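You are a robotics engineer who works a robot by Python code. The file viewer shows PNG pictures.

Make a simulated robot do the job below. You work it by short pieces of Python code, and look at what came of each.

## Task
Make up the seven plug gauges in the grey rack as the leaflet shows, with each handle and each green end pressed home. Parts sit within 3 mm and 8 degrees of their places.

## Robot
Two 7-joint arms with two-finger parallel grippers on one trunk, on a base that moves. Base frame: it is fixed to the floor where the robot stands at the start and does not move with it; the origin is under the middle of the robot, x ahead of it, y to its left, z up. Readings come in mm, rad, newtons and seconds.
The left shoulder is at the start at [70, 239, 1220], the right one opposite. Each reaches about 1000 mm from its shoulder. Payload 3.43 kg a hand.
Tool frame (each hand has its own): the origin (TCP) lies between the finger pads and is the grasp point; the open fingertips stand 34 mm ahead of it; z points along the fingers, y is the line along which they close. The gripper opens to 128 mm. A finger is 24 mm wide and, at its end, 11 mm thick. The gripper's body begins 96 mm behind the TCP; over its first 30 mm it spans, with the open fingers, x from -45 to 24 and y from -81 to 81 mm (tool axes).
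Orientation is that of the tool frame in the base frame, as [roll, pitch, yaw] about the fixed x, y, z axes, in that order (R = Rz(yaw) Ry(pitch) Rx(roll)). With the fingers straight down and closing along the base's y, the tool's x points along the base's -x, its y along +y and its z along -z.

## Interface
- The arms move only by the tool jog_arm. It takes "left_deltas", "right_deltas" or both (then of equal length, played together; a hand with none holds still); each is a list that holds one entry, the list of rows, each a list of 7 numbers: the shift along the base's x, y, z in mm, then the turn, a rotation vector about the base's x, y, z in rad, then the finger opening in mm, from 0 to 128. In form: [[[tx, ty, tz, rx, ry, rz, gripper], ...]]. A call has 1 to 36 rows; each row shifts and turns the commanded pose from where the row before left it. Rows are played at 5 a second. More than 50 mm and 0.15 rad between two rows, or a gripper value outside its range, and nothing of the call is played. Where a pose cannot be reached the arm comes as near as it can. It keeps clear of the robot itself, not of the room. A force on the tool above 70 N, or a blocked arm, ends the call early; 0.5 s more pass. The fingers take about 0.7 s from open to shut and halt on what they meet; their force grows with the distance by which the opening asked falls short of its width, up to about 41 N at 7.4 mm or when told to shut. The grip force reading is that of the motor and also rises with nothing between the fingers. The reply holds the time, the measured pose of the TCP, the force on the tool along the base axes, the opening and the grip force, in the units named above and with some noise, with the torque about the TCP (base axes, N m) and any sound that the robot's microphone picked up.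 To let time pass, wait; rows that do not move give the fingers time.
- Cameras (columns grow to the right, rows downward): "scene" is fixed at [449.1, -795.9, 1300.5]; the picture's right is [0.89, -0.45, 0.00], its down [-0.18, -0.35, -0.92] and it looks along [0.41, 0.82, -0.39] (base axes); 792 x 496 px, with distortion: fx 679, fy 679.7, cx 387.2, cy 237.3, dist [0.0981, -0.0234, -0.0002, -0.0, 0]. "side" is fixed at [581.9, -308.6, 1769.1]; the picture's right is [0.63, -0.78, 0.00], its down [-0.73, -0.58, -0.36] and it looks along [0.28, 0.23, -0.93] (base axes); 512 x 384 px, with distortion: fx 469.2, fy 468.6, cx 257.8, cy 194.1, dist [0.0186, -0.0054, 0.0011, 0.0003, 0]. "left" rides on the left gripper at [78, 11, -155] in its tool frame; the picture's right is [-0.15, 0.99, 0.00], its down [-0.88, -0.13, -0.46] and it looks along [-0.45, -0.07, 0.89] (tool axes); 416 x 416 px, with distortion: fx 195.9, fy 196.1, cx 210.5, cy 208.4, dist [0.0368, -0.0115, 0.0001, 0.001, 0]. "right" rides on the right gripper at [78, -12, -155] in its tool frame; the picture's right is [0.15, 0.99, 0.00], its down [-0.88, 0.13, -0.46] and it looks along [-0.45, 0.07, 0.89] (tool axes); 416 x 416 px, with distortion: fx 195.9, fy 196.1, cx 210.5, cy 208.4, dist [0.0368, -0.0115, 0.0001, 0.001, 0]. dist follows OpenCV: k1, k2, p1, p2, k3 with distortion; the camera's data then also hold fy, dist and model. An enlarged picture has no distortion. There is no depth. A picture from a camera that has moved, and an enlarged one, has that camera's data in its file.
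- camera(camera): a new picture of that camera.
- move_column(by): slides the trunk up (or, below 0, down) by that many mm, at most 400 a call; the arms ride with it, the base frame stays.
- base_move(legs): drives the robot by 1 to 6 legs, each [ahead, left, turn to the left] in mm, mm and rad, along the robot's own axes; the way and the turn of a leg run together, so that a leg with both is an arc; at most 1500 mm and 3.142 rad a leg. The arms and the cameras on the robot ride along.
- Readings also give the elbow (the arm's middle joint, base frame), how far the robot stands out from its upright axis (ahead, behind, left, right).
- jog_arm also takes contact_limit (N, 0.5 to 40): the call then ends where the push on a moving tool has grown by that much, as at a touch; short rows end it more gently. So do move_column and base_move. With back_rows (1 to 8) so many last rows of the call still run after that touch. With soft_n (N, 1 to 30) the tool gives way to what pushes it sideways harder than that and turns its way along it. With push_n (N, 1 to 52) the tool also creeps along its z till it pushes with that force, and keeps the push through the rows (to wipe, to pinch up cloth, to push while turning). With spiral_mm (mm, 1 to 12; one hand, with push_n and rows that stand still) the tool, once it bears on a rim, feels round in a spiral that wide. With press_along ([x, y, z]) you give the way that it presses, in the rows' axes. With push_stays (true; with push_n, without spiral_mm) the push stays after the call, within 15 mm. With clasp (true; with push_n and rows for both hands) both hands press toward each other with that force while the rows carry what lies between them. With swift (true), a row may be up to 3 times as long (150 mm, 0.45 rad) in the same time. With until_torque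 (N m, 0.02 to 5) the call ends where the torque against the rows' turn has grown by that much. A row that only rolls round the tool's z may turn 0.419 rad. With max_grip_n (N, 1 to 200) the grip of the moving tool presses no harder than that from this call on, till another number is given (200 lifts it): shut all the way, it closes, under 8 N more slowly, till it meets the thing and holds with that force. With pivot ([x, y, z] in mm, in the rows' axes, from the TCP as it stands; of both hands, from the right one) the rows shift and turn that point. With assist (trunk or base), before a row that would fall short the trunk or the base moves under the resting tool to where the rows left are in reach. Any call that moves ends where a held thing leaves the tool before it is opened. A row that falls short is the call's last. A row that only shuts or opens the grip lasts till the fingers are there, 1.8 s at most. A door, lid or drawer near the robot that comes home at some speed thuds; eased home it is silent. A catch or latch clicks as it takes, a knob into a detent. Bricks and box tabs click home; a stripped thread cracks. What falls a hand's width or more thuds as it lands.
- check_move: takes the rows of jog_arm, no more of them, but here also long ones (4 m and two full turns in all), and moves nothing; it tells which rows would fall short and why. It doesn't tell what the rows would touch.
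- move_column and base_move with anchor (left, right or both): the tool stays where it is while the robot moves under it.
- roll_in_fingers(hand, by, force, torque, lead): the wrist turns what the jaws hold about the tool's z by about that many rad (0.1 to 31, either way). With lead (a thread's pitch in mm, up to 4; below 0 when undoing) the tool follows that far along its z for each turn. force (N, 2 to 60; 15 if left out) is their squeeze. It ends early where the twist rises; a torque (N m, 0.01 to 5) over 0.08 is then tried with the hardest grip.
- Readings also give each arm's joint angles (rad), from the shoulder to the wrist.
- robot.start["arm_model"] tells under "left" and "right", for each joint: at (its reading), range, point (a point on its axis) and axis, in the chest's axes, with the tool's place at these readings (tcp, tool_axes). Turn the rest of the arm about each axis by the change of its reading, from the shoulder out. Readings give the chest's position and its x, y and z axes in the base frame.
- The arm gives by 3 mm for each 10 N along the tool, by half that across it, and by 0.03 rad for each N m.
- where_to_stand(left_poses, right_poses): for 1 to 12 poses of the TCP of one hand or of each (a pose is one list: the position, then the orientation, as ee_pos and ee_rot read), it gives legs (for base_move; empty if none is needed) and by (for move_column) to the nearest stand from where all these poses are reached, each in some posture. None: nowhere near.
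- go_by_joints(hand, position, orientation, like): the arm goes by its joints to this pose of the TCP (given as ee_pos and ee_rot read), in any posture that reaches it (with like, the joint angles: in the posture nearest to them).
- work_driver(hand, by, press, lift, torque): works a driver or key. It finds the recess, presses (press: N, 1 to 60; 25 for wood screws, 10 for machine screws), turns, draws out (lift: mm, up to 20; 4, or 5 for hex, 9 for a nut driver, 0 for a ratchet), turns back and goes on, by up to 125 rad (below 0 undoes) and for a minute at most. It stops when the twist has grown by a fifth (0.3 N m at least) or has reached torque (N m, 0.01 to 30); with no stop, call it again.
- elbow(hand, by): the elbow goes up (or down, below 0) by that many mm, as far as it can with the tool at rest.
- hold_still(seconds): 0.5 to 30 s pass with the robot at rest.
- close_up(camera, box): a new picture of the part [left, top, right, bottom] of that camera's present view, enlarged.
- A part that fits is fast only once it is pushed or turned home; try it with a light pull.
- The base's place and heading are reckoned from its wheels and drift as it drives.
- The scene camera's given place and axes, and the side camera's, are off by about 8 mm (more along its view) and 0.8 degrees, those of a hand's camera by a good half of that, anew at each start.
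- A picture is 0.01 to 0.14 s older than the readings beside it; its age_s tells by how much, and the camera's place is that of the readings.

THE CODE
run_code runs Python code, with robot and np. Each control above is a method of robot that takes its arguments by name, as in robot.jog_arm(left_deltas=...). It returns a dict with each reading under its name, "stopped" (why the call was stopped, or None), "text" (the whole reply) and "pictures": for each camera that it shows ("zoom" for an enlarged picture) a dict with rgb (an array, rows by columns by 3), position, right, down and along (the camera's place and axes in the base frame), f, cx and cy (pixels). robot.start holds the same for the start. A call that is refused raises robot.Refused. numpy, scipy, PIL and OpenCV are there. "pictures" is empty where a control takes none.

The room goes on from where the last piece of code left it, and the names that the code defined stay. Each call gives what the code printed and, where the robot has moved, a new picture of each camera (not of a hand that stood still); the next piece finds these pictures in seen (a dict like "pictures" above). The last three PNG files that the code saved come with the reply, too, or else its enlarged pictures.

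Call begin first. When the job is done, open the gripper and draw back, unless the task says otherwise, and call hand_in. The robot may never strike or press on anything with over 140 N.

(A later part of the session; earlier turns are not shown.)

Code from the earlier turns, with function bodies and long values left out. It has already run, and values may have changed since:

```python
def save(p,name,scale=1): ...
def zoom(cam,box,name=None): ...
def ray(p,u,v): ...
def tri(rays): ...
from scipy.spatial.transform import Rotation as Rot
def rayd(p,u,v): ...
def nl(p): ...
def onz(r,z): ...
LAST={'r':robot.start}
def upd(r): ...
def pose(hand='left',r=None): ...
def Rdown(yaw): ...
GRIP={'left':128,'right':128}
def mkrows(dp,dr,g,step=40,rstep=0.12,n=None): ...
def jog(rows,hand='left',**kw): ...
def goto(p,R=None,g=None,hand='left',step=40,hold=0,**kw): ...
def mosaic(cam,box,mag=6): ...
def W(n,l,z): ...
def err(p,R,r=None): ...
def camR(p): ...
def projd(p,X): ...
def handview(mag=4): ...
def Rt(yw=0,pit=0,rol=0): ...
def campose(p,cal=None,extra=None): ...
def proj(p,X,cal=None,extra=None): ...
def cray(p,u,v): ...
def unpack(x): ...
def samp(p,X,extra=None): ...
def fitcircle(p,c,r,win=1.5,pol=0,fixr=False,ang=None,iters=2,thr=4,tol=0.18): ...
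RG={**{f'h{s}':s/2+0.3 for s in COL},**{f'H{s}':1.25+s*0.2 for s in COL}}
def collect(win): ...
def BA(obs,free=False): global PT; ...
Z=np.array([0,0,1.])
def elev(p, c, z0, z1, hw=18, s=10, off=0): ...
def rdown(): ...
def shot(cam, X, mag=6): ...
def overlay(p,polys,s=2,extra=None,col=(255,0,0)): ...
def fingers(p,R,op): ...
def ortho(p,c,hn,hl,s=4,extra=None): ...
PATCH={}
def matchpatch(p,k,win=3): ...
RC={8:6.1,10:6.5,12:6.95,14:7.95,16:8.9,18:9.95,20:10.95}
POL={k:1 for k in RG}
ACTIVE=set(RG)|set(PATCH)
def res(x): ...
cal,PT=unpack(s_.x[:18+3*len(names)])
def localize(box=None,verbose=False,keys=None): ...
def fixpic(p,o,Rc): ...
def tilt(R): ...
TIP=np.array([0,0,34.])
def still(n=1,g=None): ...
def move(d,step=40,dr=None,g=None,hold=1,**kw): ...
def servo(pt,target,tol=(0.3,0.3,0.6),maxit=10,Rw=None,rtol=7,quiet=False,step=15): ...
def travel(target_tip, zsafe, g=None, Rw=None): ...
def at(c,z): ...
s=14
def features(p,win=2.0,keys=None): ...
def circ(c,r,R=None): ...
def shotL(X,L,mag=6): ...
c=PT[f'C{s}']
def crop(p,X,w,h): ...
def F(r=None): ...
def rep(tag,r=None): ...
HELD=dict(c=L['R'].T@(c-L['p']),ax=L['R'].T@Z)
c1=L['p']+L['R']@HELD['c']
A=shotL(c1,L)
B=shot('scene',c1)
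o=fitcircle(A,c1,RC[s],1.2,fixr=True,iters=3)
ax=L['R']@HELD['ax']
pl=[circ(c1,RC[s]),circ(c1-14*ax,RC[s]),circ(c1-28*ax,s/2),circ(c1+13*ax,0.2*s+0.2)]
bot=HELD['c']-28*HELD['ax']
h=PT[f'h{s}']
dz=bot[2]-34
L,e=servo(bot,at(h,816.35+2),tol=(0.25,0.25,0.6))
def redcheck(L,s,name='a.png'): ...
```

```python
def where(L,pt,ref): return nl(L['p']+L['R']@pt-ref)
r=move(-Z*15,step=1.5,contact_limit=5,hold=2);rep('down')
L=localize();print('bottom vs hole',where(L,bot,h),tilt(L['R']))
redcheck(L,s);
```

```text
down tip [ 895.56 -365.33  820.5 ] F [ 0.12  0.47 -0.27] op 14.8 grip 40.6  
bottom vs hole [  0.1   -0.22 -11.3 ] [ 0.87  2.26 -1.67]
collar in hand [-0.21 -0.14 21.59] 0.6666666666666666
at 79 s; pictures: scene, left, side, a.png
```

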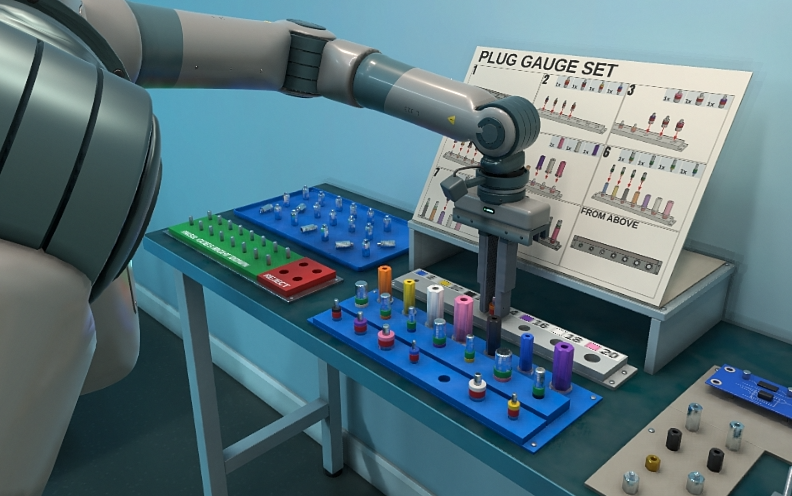

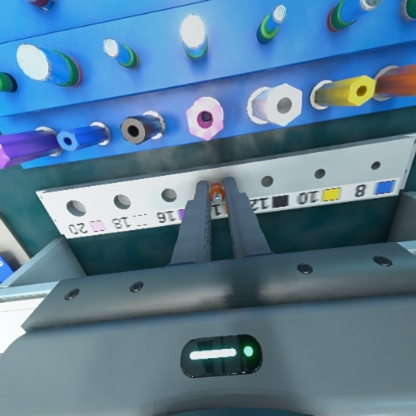

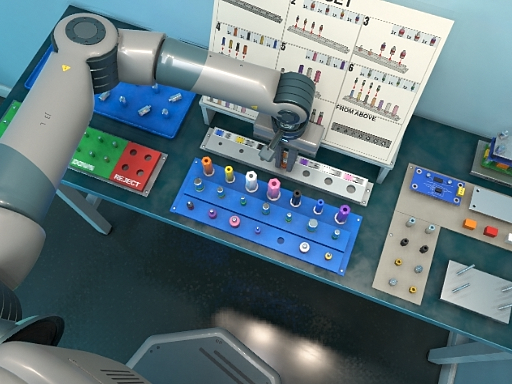

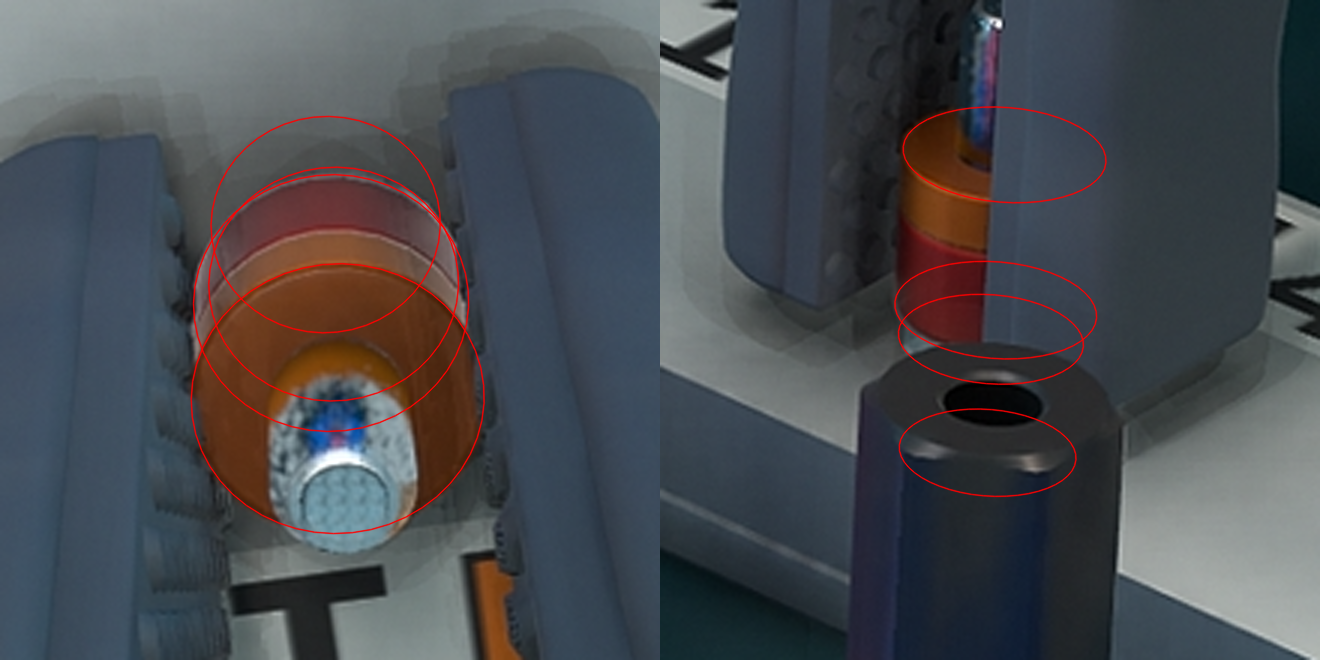

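```python
r=move(-Z*4,step=0.7,contact_limit=4,hold=2);rep('down')
r=upd(robot.hold_still(seconds=0.5));rep('rest')
L=localize();print('bottom vs hole',where(L,bot,h),tilt(L['R']))
if F()[2]>2:
    r=jog(still(3,2*RC[s]+10));rep('open')
    r=move(Z*45,step=10);rep('up')
    L=localize();c1=at(h,831.3);A=shotL(c1,L);B=shot('scene',c1);C=shot('side',c1)
    pl=[circ(c1,RC[s]),circ(c1+13*Z,0.2*s+0.2)]
    save(np.hstack([overlay(crop(X,c1,200,200),pl,2) for X in(A,B,C)]),'a.png')
```

```text
STOPPED stopped in row 4 (left hand): the force on the tool changed by as much as was asked; the commanded pose now lies on the row's line, as far along as the tool got
down tip [ 895.59 -365.24  820.4 ] F [ 0.55 -0.59  0.2 ] op 14.8 grip 41.1 stopped in row 4 (left hand): the force on the tool changed by as much as was asked; the commanded pose now lies on the row's line, as far along as the tool got ["stopped in row 4 (left hand): the force on the tool changed by as much as was asked; the commanded pose now lies on the row's line, as far along as the tool got"]
rest tip [ 895.62 -365.14  820.4 ] F [-0.17 -0.37  0.56] op 14.8 grip 41.0  
bottom vs hole [  0.1    0.02 -11.37] [ 0.25  2.47 -1.52]
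at 81 s; pictures: scene, side, 354_zoom.png
```

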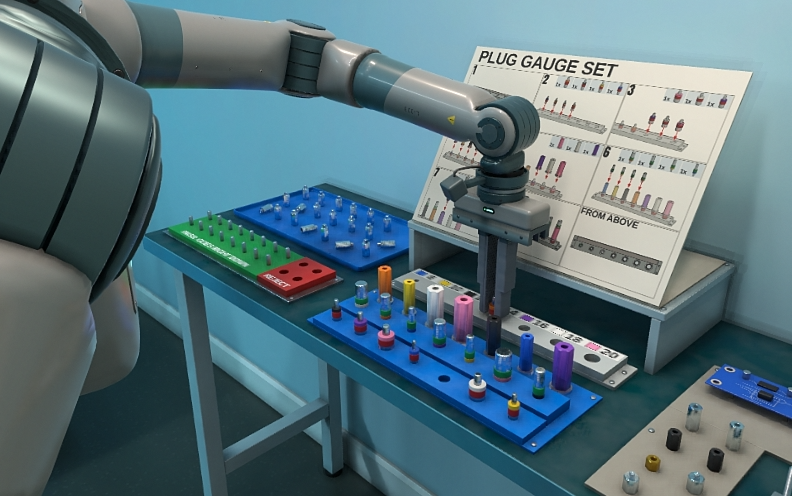

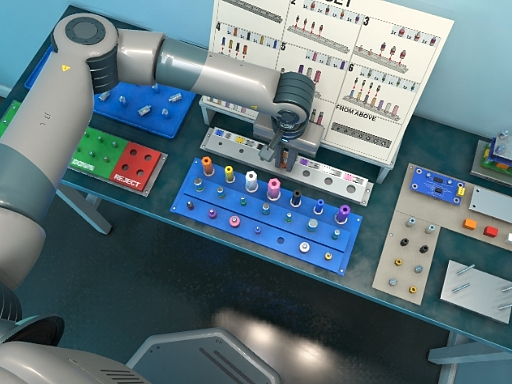

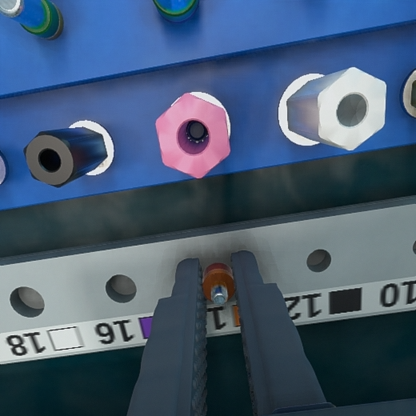

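```python
def rep(tag,r=None):
    r=r or LAST['r'];extra=[x for x in r['text'].split('\n') if not x.startswith(('time','left_','right_','trunk t','robot x','stands','chest','left joints','right joints','stopped in'))]
    print(tag,'tip',nl(pose('left',r)[0])-[0,0,34],'F',F(r),'op',r['left_opening'],'grip',r['left_grip_force'],(r['stopped'] or '')[:60],extra or '')
def move(d,step=40,dr=None,g=None,hold=1,**kw):
    g=GRIP['left'] if g is None else g
    r=jog(mkrows(np.array(d,float),np.zeros(3) if dr is None else dr,g,step)+still(hold,g),**kw)
    if r['stopped'] and 'as much as was asked' not in r['stopped']: print('STOPPED',r['stopped'])
    return r
r=move(-Z*2.5,step=1,hold=3);rep('press');L=localize();print('bottom vs hole',where(L,bot,h))
r=move(Z*1.5,step=1,hold=2);rep('ease')
r=jog(still(3,2*RC[s]+10));rep('open')
r=move(Z*45,step=10);rep('up')
L=localize();c1=at(h,832.8);A=shotL(c1,L);B=shot('scene',c1);C=shot('side',c1)
def tricircle(pics,c,r,win=1.2,pol=0):
    rays=[]
    for p in pics:
        o=fitcircle(p,c,r,win,pol=pol,fixr=True,iters=4,tol=0.22)
        if o and o['q']>0.45: 
            og,_=campose(p);d=o['c']-og;rays.append((og,d/np.linalg.norm(d)))
    if len(rays)<2: return None,len(rays)
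    return tri(rays)
x,e=tricircle([A,B,C],c1,RC[s]);print(nl(x),e,nl(x-h))
pl=[circ(x,RC[s]),circ(x+13*Z,0.2*s+0.2)]
save(np.hstack([overlay(crop(X,c1,200,200),pl,2) for X in(A,B,C)]),'a.png')
```

```text
press tip [ 895.11 -365.09  820.4 ] F [ 1.89 -0.08  6.07] op 14.8 grip 41.3  
bottom vs hole [ -0.11   0.   -11.44]
ease tip [ 895.18 -365.22  820.4 ] F [1.26 0.95 2.6 ] op 14.8 grip 41.0  
open tip [ 895.7  -364.54  818.9 ] F [0.55 0.34 0.61] op 25.8 grip 0.1  
up tip [ 894.46 -363.12  864.5 ] F [0.37 0.2  0.  ] op 25.8 grip 0.1  
[ 895.6  -363.72  833.12] [0.030547262349322143, 0.054484547436396615, 0.08402537447864322] [-0.34 -0.03 16.76]
at 85 s; pictures: scene, left, side, a.png
```

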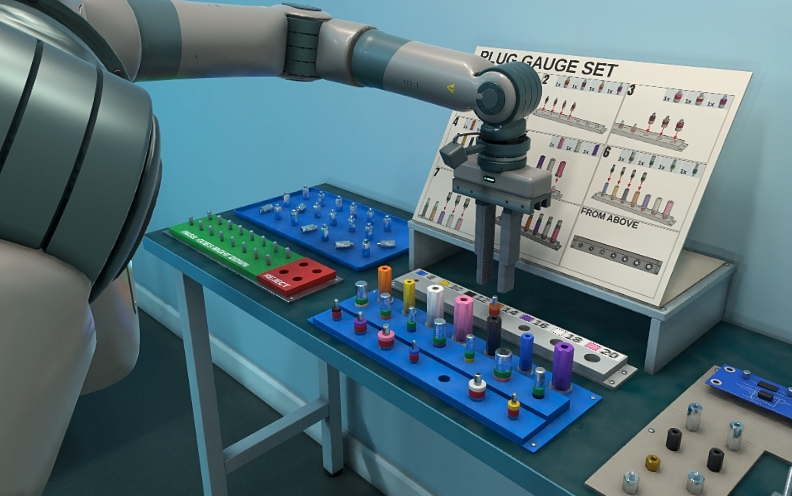

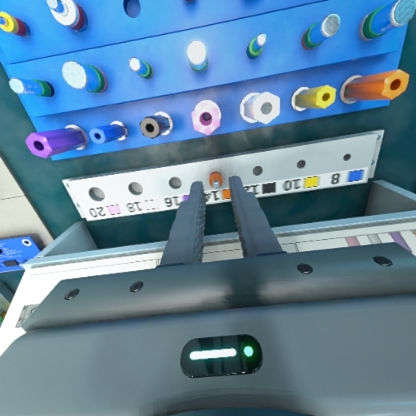

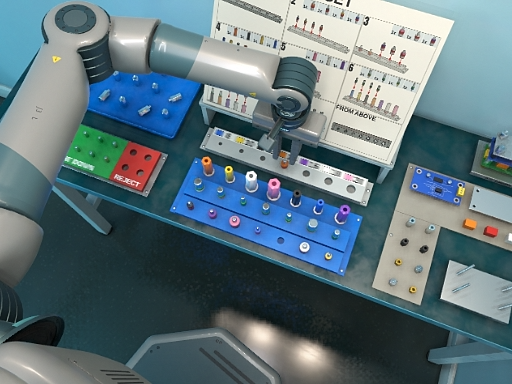

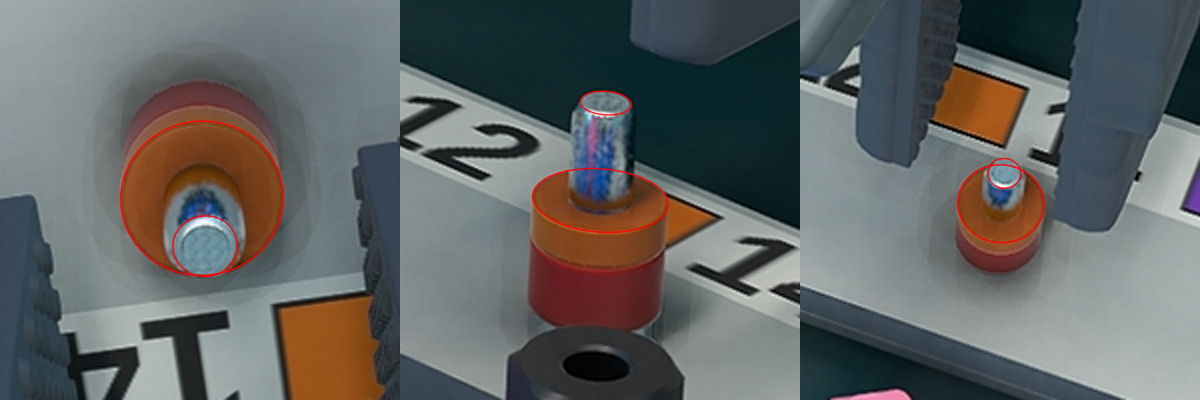

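```python
GRID=lambda i:-207.65-52.012*i
RS={12:0,16:1,20:2,8:3,14:4,18:5,10:6}
def addT(s):
    k=f'T{s}';PT[k]=W(730.86,GRID(RS[s]),812.3);RG[k]=s/2+0.7;POL[k]=1;ACTIVE.add(k)
addT(14);RED={14:x}
def pick_red(s):
    global HELD
    c=PT[f'C{s}']
    travel(at(c,850),885,g=2*RC[s]+12)
    L,e=servo(TIP,at(c,850),tol=(1.5,1.2,2),quiet=True)
    r=move(at(c,819.3)-(L['p']+L['R']@TIP),step=12,contact_limit=6)
    if r['stopped']: rep('early');raise RuntimeError('touch on the way down')
    L,e=servo(TIP,at(c,819.3),tol=(1.0,0.4,0.8))
    ACTIVE.discard(f'C{s}')
    HELD=dict(c=L['R'].T@(at(c,831.1)-L['p']),ax=L['R'].T@Z);c0=HELD['c'].copy()
    r=jog(still(4,0));rep('shut')
    if abs(r['left_opening']-(2*RC[s]-1.1))>1.2: raise RuntimeError('odd opening')
    r=move(Z*22,step=6,contact_limit=12)
    if r['stopped']: rep('lift');raise RuntimeError('stuck')
    addT(s);L=localize()
    c1=L['p']+L['R']@HELD['c'];A=shotL(c1,L);o=fitcircle(A,c1,RC[s],1.2,fixr=True,iters=4)
    c2=L['R'].T@(o['c']-L['p']);print('in hand',c0,'->',c2,o['q'])
    if np.linalg.norm(c2-c0)>1.2 or o['q']<0.45: save(overlay(A,[circ(c1,RC[s]),circ(o['c'],RC[s])]),'a.png');raise RuntimeError('moved in hand')
    HELD['c']=c2
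def place_red(s):
    bot=HELD['c']-28*HELD['ax'];h=PT[f'h{s}']
    travel(at(h,816.35+6+bot[2]-34),897)
    ACTIVE.discard(f'h{s}')
    L,e=servo(bot,at(h,816.35+1.5),tol=(0.25,0.25,0.7))
    im=redcheck(L,s,None)
    for k in range(3):
        r=move(-Z*15,step=1.5,contact_limit=4,hold=1)
        L=localize();w=where(L,bot,h);print('bottom vs hole',w,F(),bool(r['stopped']))
        if r['stopped'] or w[2]<-10.5: break
    if w[2]>-10.5: save(np.vstack([im,redcheck(L,s,None)]),'a.png');raise RuntimeError('not in')
    r=jog(still(3,2*RC[s]+10))
    r=move(Z*45,step=10)
    L=localize();c1=at(h,833.1);A=shotL(c1,L);B=shot('scene',c1);C=shot('side',c1)
    x,e=tricircle([A,B,C],c1,RC[s])
    if x is None: x=c1;print('no fit')
    print('placed',s,nl(x-h),np.array(e));RED[s]=x
    pl=[circ(x,RC[s])]
    return np.hstack([overlay(crop(X,c1,150,150),pl,2) for X in(A,B)])
pick_red(12);save(place_red(12),'a.png')
```

```text
loc 2 0.1 ['C16', 'C20'] [ 732.18 -208.24  882.09] read [ 732.61 -208.96  882.6 ]
loc 2 0.11 ['C16', 'C20'] [ 731.96 -207.52  854.01] read [ 733.65 -207.6   853.  ]
loc 2 0.11 ['C16', 'C20'] [ 731.49 -207.52  854.19] read [ 733.09 -207.74  853.1 ]
loc 2 0.04 ['C12', 'C16'] [ 729.57 -206.96  853.51] read [ 729.67 -206.6   853.2 ]
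loc 2 0.03 ['C12', 'C16'] [ 729.37 -207.17  853.35] read [ 729.49 -206.85  853.1 ]
loc 2 0.08 ['C16', 'C20'] [ 730.85 -207.77  853.25] read [ 730.25 -208.13  853.6 ]
servo 4 left over [0.07 0.3  0.05] tilt [ 1.05  1.87 -1.67] n 2 0.08
shut tip [ 729.78 -208.3   819.6 ] F [ 0.27 -0.05  0.03] op 12.9 grip 40.5  
loc 2 0.11 ['C16', 'C20'] [ 731.12 -208.5   876.66] read [ 731.98 -207.61  877.1 ]
in hand [-0.05  0.31 22.15] -> [-0.58 -0.21 22.15] 0.5555555555555556
servo 10 left over [-0.33  0.52  0.8 ] tilt [ 1.4   2.09 -1.75] n 11 0.05
collar in hand [-0.2  -0.15 22.15] 0.5833333333333334
bottom vs hole [  0.24  -0.2  -11.81] [ 0.3  -0.72  1.1 ] True
placed 12 [-0.52  0.1  16.87] [0.14 0.07 0.19]
at 109 s; pictures: scene, left, side, a.png
```

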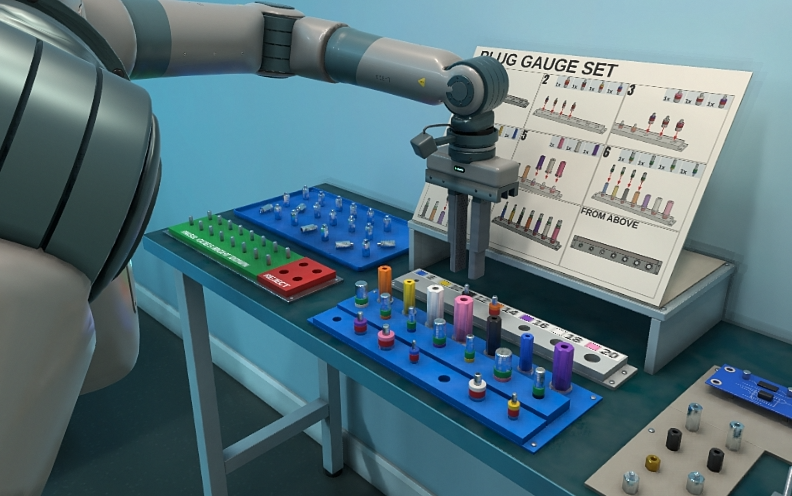

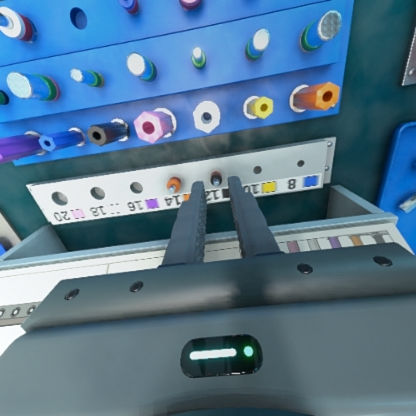

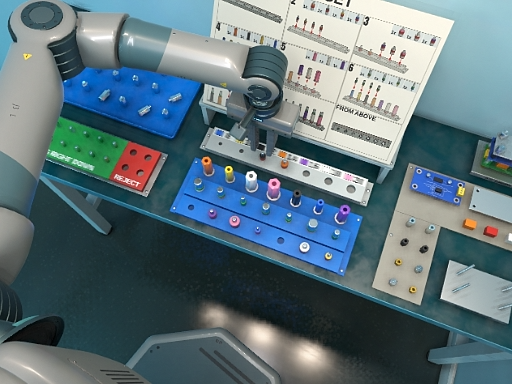

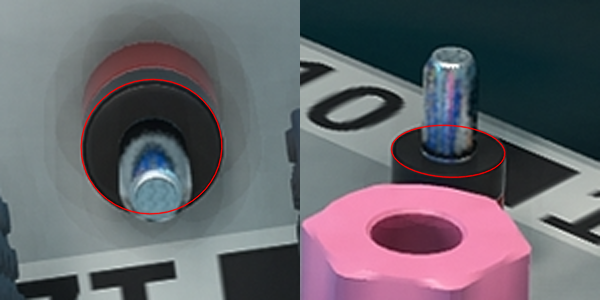

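```python
def servo(pt,target,tol=(0.3,0.3,0.6),maxit=18,Rw=None,rtol=7,quiet=False,step=15,log=False):
    Rw=rdown() if Rw is None else Rw;tol=np.array(tol,float)
    for it in range(maxit+1):
        L=localize();e=nl(target-(L['p']+L['R']@pt));dr=Rot.from_matrix(Rw@L['R'].T).as_rotvec()
        if log: print('  ',e)
        rot=np.linalg.norm(dr)*1000>rtol and it<4
        if (np.all(np.abs(e)<=tol*(1 if it<10 else 1.5)) and not rot) or it==maxit: break
        if np.linalg.norm(e)>25: raise RuntimeError('far off %s'%e)
        d=W(*(e*np.where(np.abs(e)>1.5,0.9,0.55)))
        if rot: dr=dr*0.7;d=d-np.cross(dr,L['R']@pt)
        r=move(d,step=step,dr=dr if rot else None)
        if r['stopped']: raise RuntimeError('stopped')
    if not quiet: print('servo',it,'left over',e,'tilt',tilt(L['R']),'n',L['n'],round(L['rms'],2))
    return L,e
_loc=localize
def localize(box=None,verbose=False,keys=None):
    import io,contextlib
    if verbose: return _loc(box,True,keys)
    with contextlib.redirect_stdout(io.StringIO()): L=_loc(box,False,keys)
    if L['n']<1 or L['rms']>0.3: print('[weak fix',L['n'],round(L['rms'],2),']',end=' ')
    return L
ims=[]
for s in(10,8):
    pick_red(s);ims.append(place_red(s))
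save(np.hstack(ims),'a.png')
```

```text
servo 3 left over [ 0.2  -0.38 -0.03] tilt [ 1.36  2.75 -2.14] n 2 0.02
shut tip [ 731.12 -518.4   819.7 ] F [-0.13 -0.11  0.26] op 11.7 grip 40.7  
in hand [-0.17 -0.36 22.23] -> [-0.2  -0.07 22.23] 0.6388888888888888
servo 9 left over [ 0.07 -0.01 -0.  ] tilt [ 2.29  4.23 -1.27] n 8 0.04
collar in hand [-0.33 -0.08 22.23] 0.6388888888888888
bottom vs hole [  0.5    0.47 -11.27] [-0.7  -1.25  0.9 ] True
placed 10 [-0.37  0.36 16.69] [0.43 0.55 0.21]
[weak fix 4 0.61 ] servo 2 left over [-0.43 -0.23  0.63] tilt [ 0.14  5.3  -0.25] n 3 0.04
shut tip [ 732.74 -363.73  818.8 ] F [ 0.08 -0.19 -0.15] op 11.7 grip 41.6  
in hand [ 0.5  -0.23 21.57] -> [ 0.83 -0.11 21.57] 0.3333333333333333
Traceback (most recent call last):
  File "code34", line 25, in <module>
    pick_red(s);ims.append(place_red(s))
    ~~~~~~~~^^^
  File "code33", line 24, in pick_red
    if np.linalg.norm(c2-c0)>1.2 or o['q']<0.45: save(overlay(A,[circ(c1,RC[s]),circ(o['c'],RC[s])]),'a.png');raise RuntimeError('moved in hand')
                                                                                                              ^^^^^^^^^^^^^^^^^^^^^^^^^^^^^^^^^^^
RuntimeError: moved in hand
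at 143 s; pictures: scene, left, side, a.png
```

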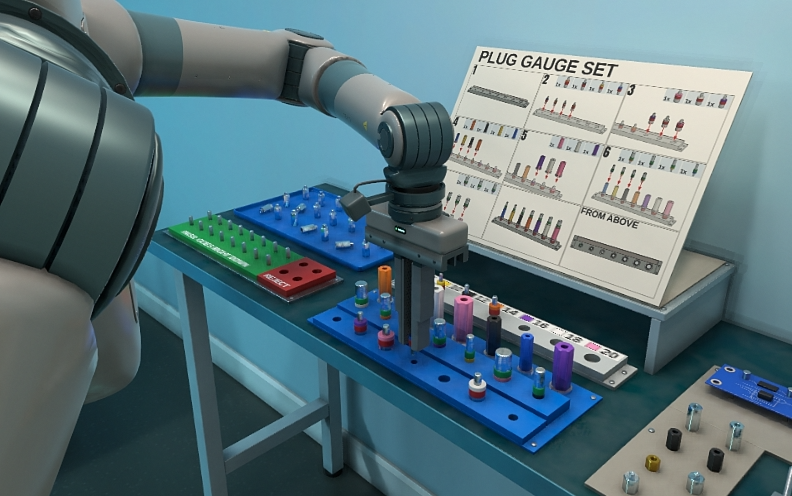

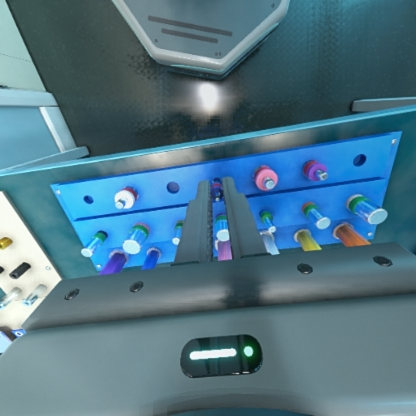

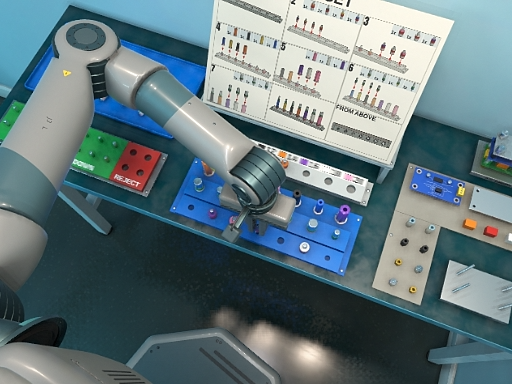

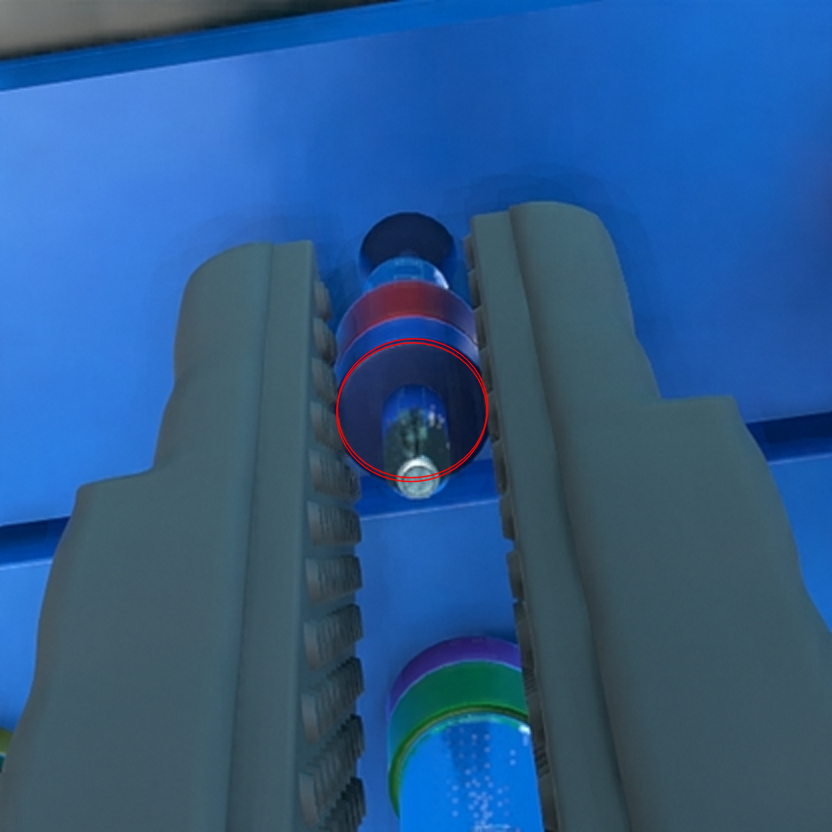

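```python
RC[8]=6.45;s=8
def refit_red(L,s):
    c1=L['p']+L['R']@HELD['c'];A=shotL(c1,L);o=fitcircle(A,c1,RC[s],1.0,fixr=True,iters=4)
    c2=L['R'].T@(o['c']-L['p']);print('in hand',HELD['c'],'->',c2,o['q']);return c2
HELD['c']=np.array([0.4,-0.12,21.57])
bot=HELD['c']-28*HELD['ax'];h=PT[f'h{s}']
travel(at(h,816.35+8+bot[2]-34),897)
ACTIVE.discard(f'h{s}')
L=localize();HELD['c']=refit_red(L,s);bot=HELD['c']-28*HELD['ax']
L,e=servo(bot,at(h,816.35+2),tol=(0.25,0.25,0.8))
redcheck(L,s);
```

```text
in hand [ 0.4  -0.12 21.57] -> [ 0.53 -0.03 21.57] 0.625
servo 2 left over [ 0.11 -0.11 -0.32] tilt [ 0.9  -0.52 -0.7 ] n 5 0.03
collar in hand [ 0.54 -0.07 21.57] 0.6944444444444444
at 148 s; pictures: scene, left, side, a.png
```

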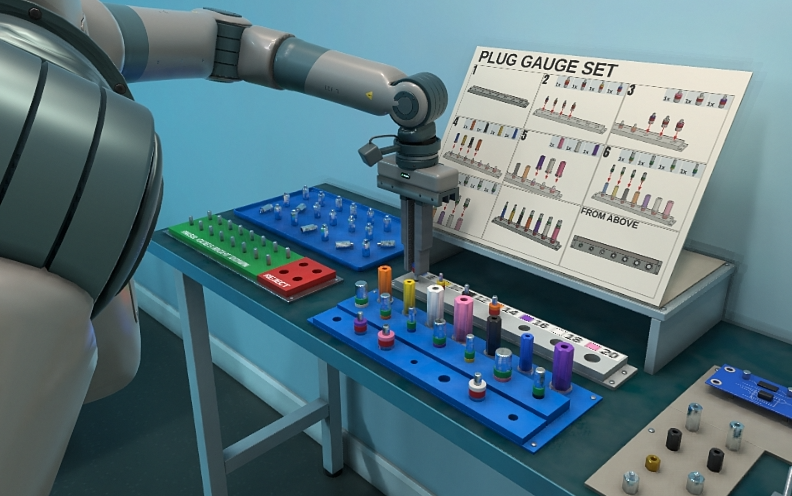

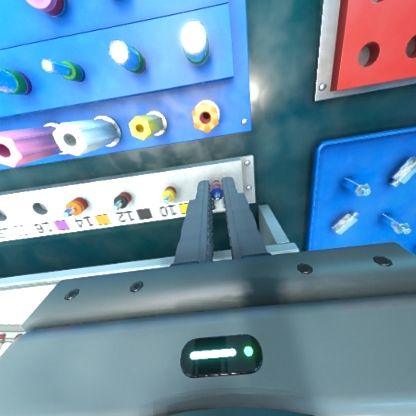

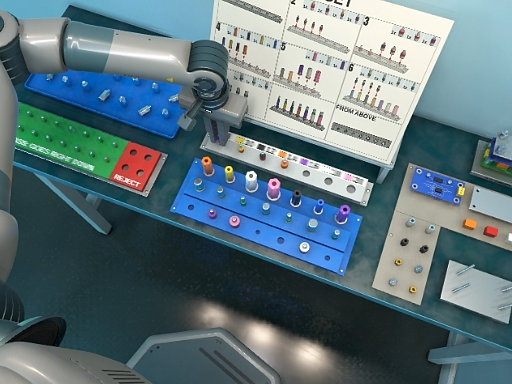

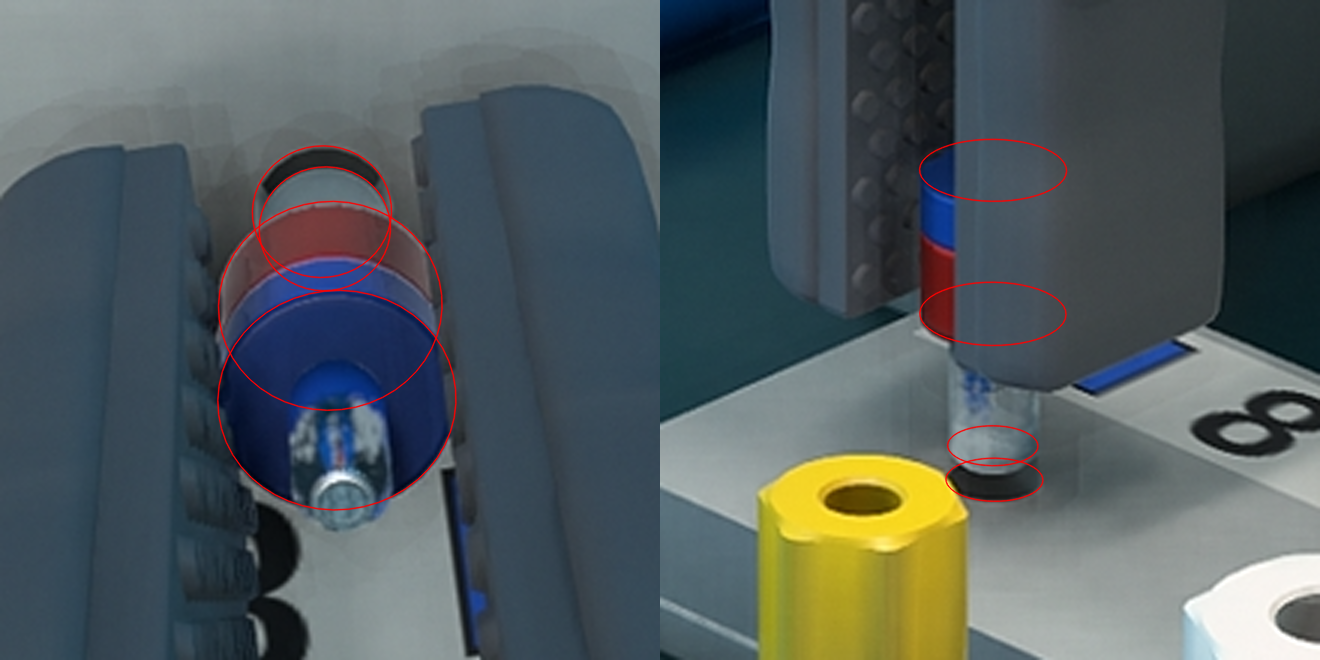

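```python
def lower_red(s):
    bot=HELD['c']-28*HELD['ax'];h=PT[f'h{s}']
    for k in range(3):
        r=move(-Z*15,step=1.5,contact_limit=4,hold=1)
        L=localize();w=where(L,bot,h);print('bottom vs hole',w,F(),bool(r['stopped']))
        if r['stopped'] or w[2]<-10.5: break
    if w[2]>-10.3: redcheck(L,s);raise RuntimeError('not in')
    r=jog(still(3,2*RC[s]+10))
    r=move(Z*45,step=10)
    L=localize();c1=at(h,833.1);A=shotL(c1,L);B=shot('scene',c1);C=shot('side',c1)
    x,e=tricircle([A,B,C],c1,RC[s])
    if x is None: x=c1;print('no fit')
    print('placed',s,nl(x-h),np.array(e));RED[s]=x
    return np.hstack([overlay(crop(X,c1,150,150),[circ(x,RC[s])],2) for X in(A,B)])
def place_red(s):
    bot=HELD['c']-28*HELD['ax'];h=PT[f'h{s}']
    travel(at(h,816.35+7+bot[2]-34),897)
    ACTIVE.discard(f'h{s}')
    L=localize();c2=refit_red(L,s)
    if np.linalg.norm(c2-HELD['c'])>0.8: raise RuntimeError('moved')
    HELD['c']=c2;bot=HELD['c']-28*HELD['ax']
    L,e=servo(bot,at(h,816.35+1.5),tol=(0.25,0.25,0.8))
    return lower_red(s)
ims=[lower_red(8)]
pick_red(16);ims.append(place_red(16))
save(np.hstack(ims),'a.png')
```

```text
bottom vs hole [ 0.32 -0.21 -1.32] [-1.1   3.26 -1.1 ] True
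collar in hand [ 0.52 -0.04 21.57] 0.6527777777777778
Traceback (most recent call last):
  File "code36", line 25, in <module>
    ims=[lower_red(8)]
         ~~~~~~~~~^^^
  File "code36", line 8, in lower_red
    if w[2]>-10.3: redcheck(L,s);raise RuntimeError('not in')
                                 ^^^^^^^^^^^^^^^^^^^^^^^^^^^^
RuntimeError: not in
at 150 s; pictures: scene, left, side, a.png
```

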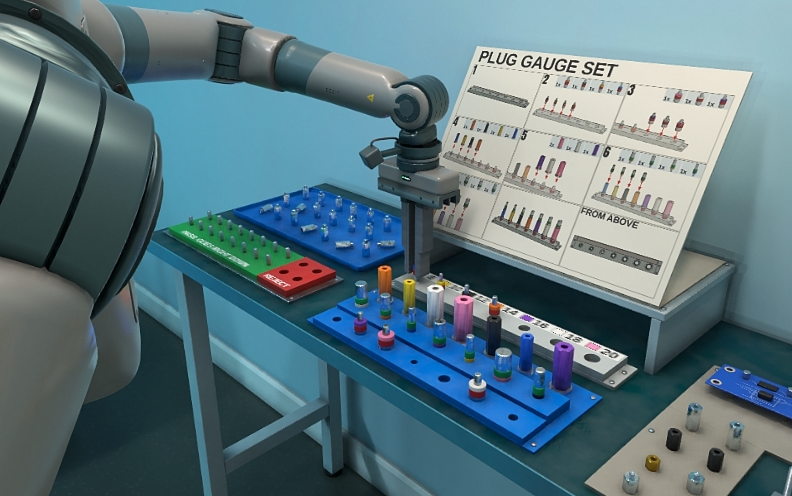

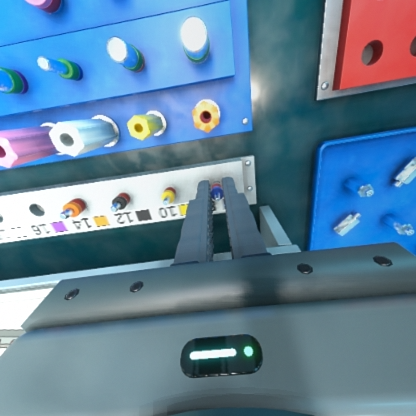

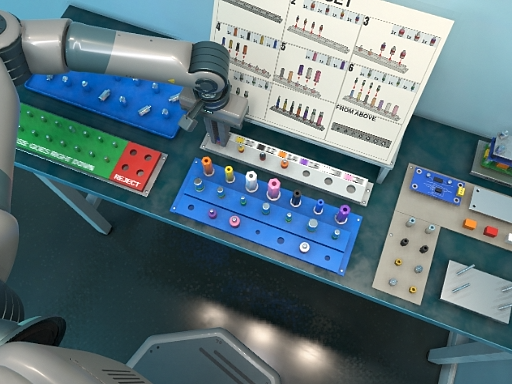

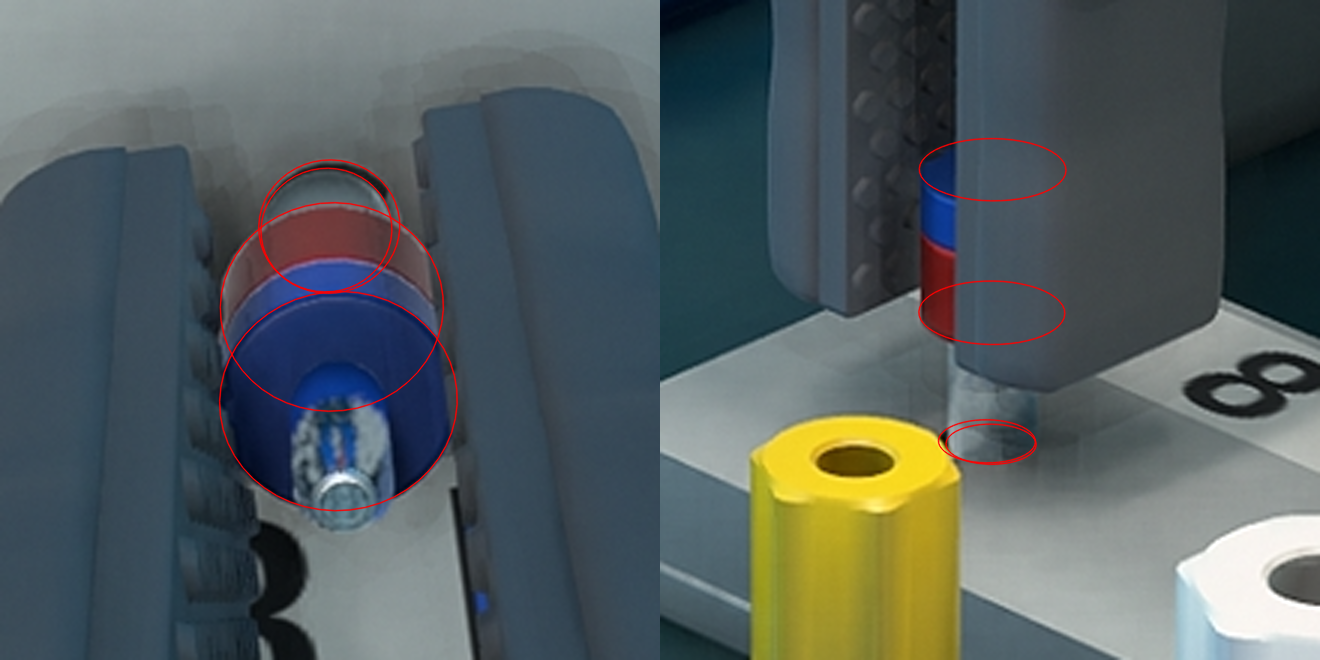

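```python
def relax(lim=1.2,n=3):
    for k in range(n):
        upd(robot.hold_still(seconds=0.5));f=F()
        if np.hypot(f[0],f[1])<lim: break
        move(W(0.17*f[0],0.17*f[1],0))
    return f
def lower_red(s):
    bot=HELD['c']-28*HELD['ax'];h=PT[f'h{s}']
    for k in range(5):
        r=move(-Z*15,step=1.5,contact_limit=4+k,hold=1)
        L=localize();w=where(L,bot,h);print('bottom vs hole',w,F(),bool(r['stopped']))
        if w[2]<-10.5 or np.hypot(w[0],w[1])>1.2: break
        relax()
    if w[2]>-10.3: redcheck(L,s);raise RuntimeError('not in')
    relax()
    r=jog(still(3,2*RC[s]+10))
    r=move(Z*45,step=10)
    L=localize();c1=at(h,833.1);A=shotL(c1,L);B=shot('scene',c1);C=shot('side',c1)
    x,e=tricircle([A,B,C],c1,RC[s])
    if x is None: x=c1;print('no fit')
    print('placed',s,nl(x-h),np.array(e));RED[s]=x
    return np.hstack([overlay(crop(X,c1,150,150),[circ(x,RC[s])],2) for X in(A,B)])
print(relax())
ims=[lower_red(8)]
pick_red(16);ims.append(place_red(16))
save(np.hstack(ims),'a.png')
```

```text
[-1.04  2.71 -0.04]
bottom vs hole [  0.29  -0.22 -10.61] [-0.87  2.98  0.3 ] True
placed 8 [ 1.57  0.25 11.28] [0.86 0.86]
servo 1 left over [ 0.31 -0.4  -0.75] tilt [-0.66 -3.61 -1.29] n 4 0.16
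shut tip [ 729.92 -258.21  820.  ] F [-0.26 -0.19  0.17] op 16.9 grip 40.5  
in hand [-0.36 -0.4  22.95] -> [-0.76 -0.1  22.95] 0.5833333333333334
in hand [-0.76 -0.1  22.95] -> [-0.62  0.01 22.95] 0.6666666666666666
servo 18 left over [-0.96  0.2   0.26] tilt [ 0.61 -2.   -1.41] n 8 0.07
bottom vs hole [ 0.8  -0.08 -1.64] [-0.45  0.24 -0.3 ] True
bottom vs hole [  0.18  -0.1  -11.46] [-0.97  0.92  0.6 ] True
placed 16 [-0.14 -0.23 16.99] [0.04 0.01 0.05]
at 188 s; pictures: scene, left, side, a.png
```

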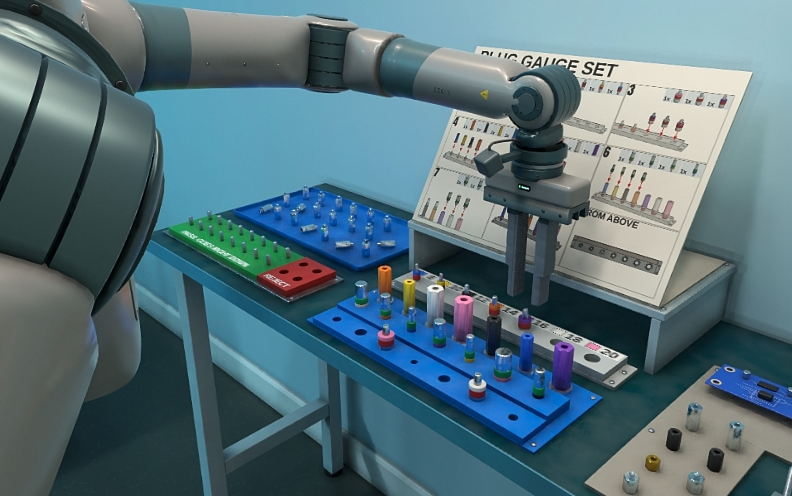

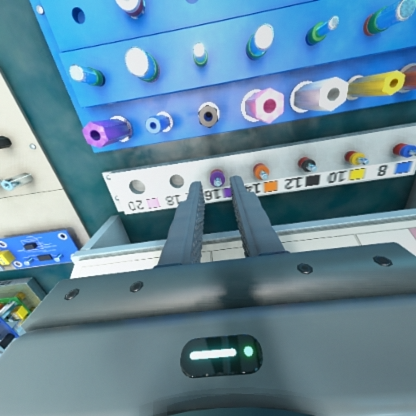

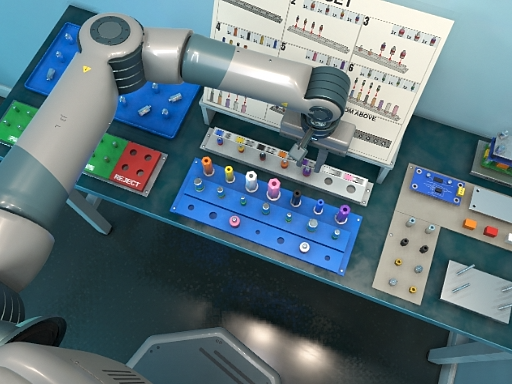

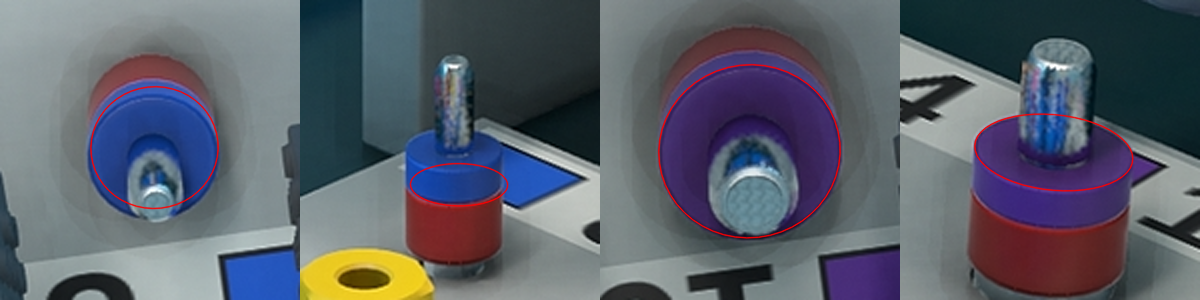

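```python
ims=[]
for s in(18,20):
    pick_red(s);ims.append(place_red(s))
save(np.hstack(ims),'a.png')
```

```text
[weak fix 4 0.52 ] servo 3 left over [-0.12  0.05 -0.03] tilt [ 1.92 -1.74 -1.01] n 3 0.05
shut tip [ 729.97 -468.38  819.7 ] F [ 0.17 -0.02  0.12] op 18.7 grip 40.9  
in hand [ 0.1   0.07 22.23] -> [-0.29 -0.08 22.23] 0.6527777777777778
in hand [-0.29 -0.08 22.23] -> [-0.32 -0.05 22.23] 0.6944444444444444
servo 18 left over [ 0.05 -0.29 -0.36] tilt [ 1.   -3.28 -0.81] n 5 0.02
bottom vs hole [ -0.19  -0.04 -11.3 ] [0.11 0.7  1.2 ] False
placed 18 [-0.55 -0.11 16.61] [0.17 0.06 0.16]
servo 9 left over [-0.05 -0.31 -0.06] tilt [ 2.56 -1.52 -1.23] n 4 0.02
shut tip [ 731.09 -310.22  819.  ] F [ 0.05 -0.57  0.14] op 21.0 grip 40.9  
in hand [ 0.03 -0.28 22.26] -> [-0.26 -0.05 22.26] 0.7222222222222222
in hand [-0.26 -0.05 22.26] -> [-0.28 -0.06 22.26] 0.7361111111111112
servo 8 left over [ 0.05 -0.18 -0.8 ] tilt [-0.14 -1.93 -1.24] n 2 0.02
bottom vs hole [ -0.37   0.44 -10.34] [1.34 0.64 0.6 ] True
bottom vs hole [ -0.31  -0.08 -10.34] [ 1.12 -0.45 -0.8 ] True
bottom vs hole [ -0.05   0.52 -10.07] [-1.01  0.1   0.7 ] True
bottom vs hole [ -0.29  -0.12 -10.04] [ 1.05 -0.32 -0.3 ] True
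bottom vs hole [ -0.31  -0.15 -10.04] [0.98 1.16 0.7 ] True
collar in hand [-0.24 -0.07 22.26] 0.6805555555555556
Traceback (most recent call last):
  File "code38", line 4, in <module>
    pick_red(s);ims.append(place_red(s))
                           ~~~~~~~~~^^^
  File "code36", line 24, in place_red
    return lower_red(s)
  File "code37", line 15, in lower_red
    if w[2]>-10.3: redcheck(L,s);raise RuntimeError('not in')
                                 ^^^^^^^^^^^^^^^^^^^^^^^^^^^^
RuntimeError: not in
at 247 s; pictures: scene, left, side, a.png
```

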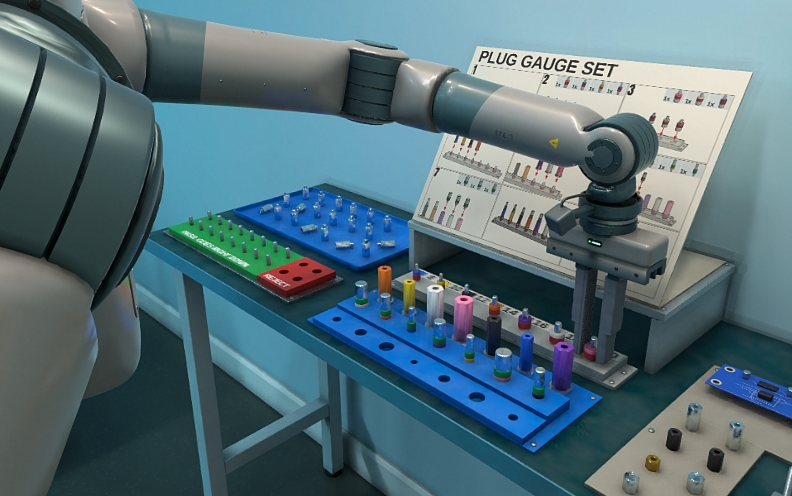

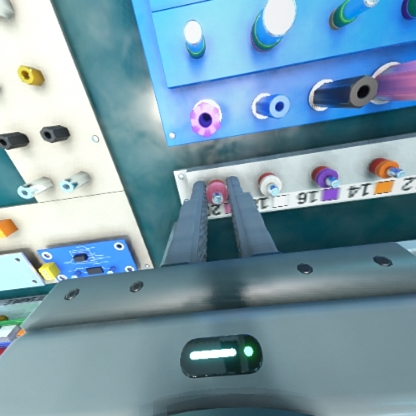

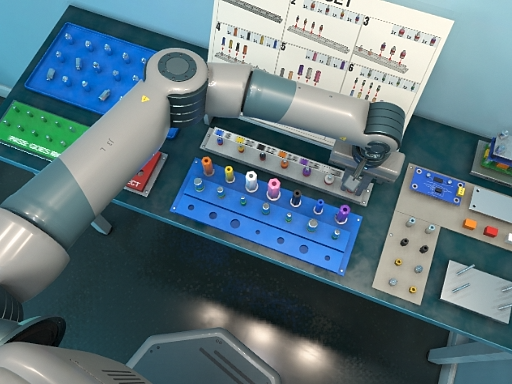

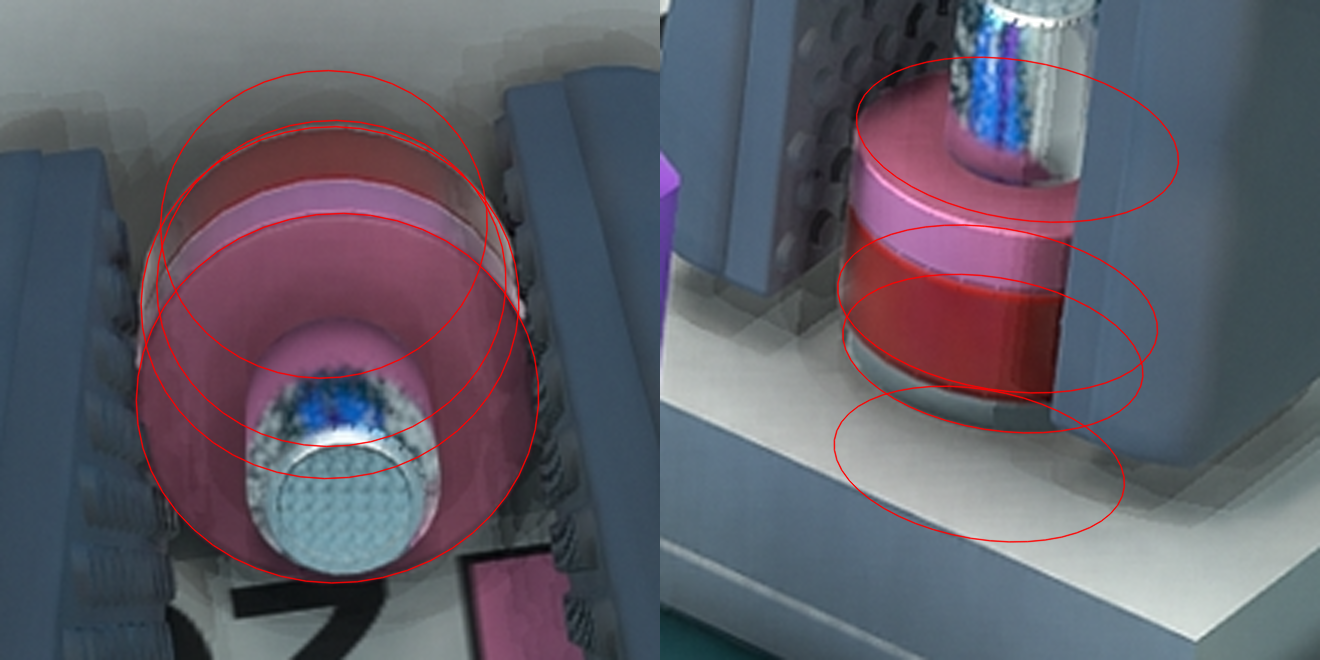

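```python
s=20
relax();jog(still(3,2*RC[s]+10));move(Z*45,step=10)
travel(W(860,-400,895),895,g=40)
L=localize(verbose=True)
X=L['p']+L['R']@[24,0,-125];B=shot('scene',X);A=fixpic(shot('left',X,4),L['o'],L['Rc'])
save(np.hstack([B['rgb'][:416],A['rgb']]),'a.png')
```

```text
loc 8 0.05  [ 860.95 -398.51  929.14] read [ 860.74 -399.25  929.1 ]
at 252 s; pictures: scene, left, side, a.png
```

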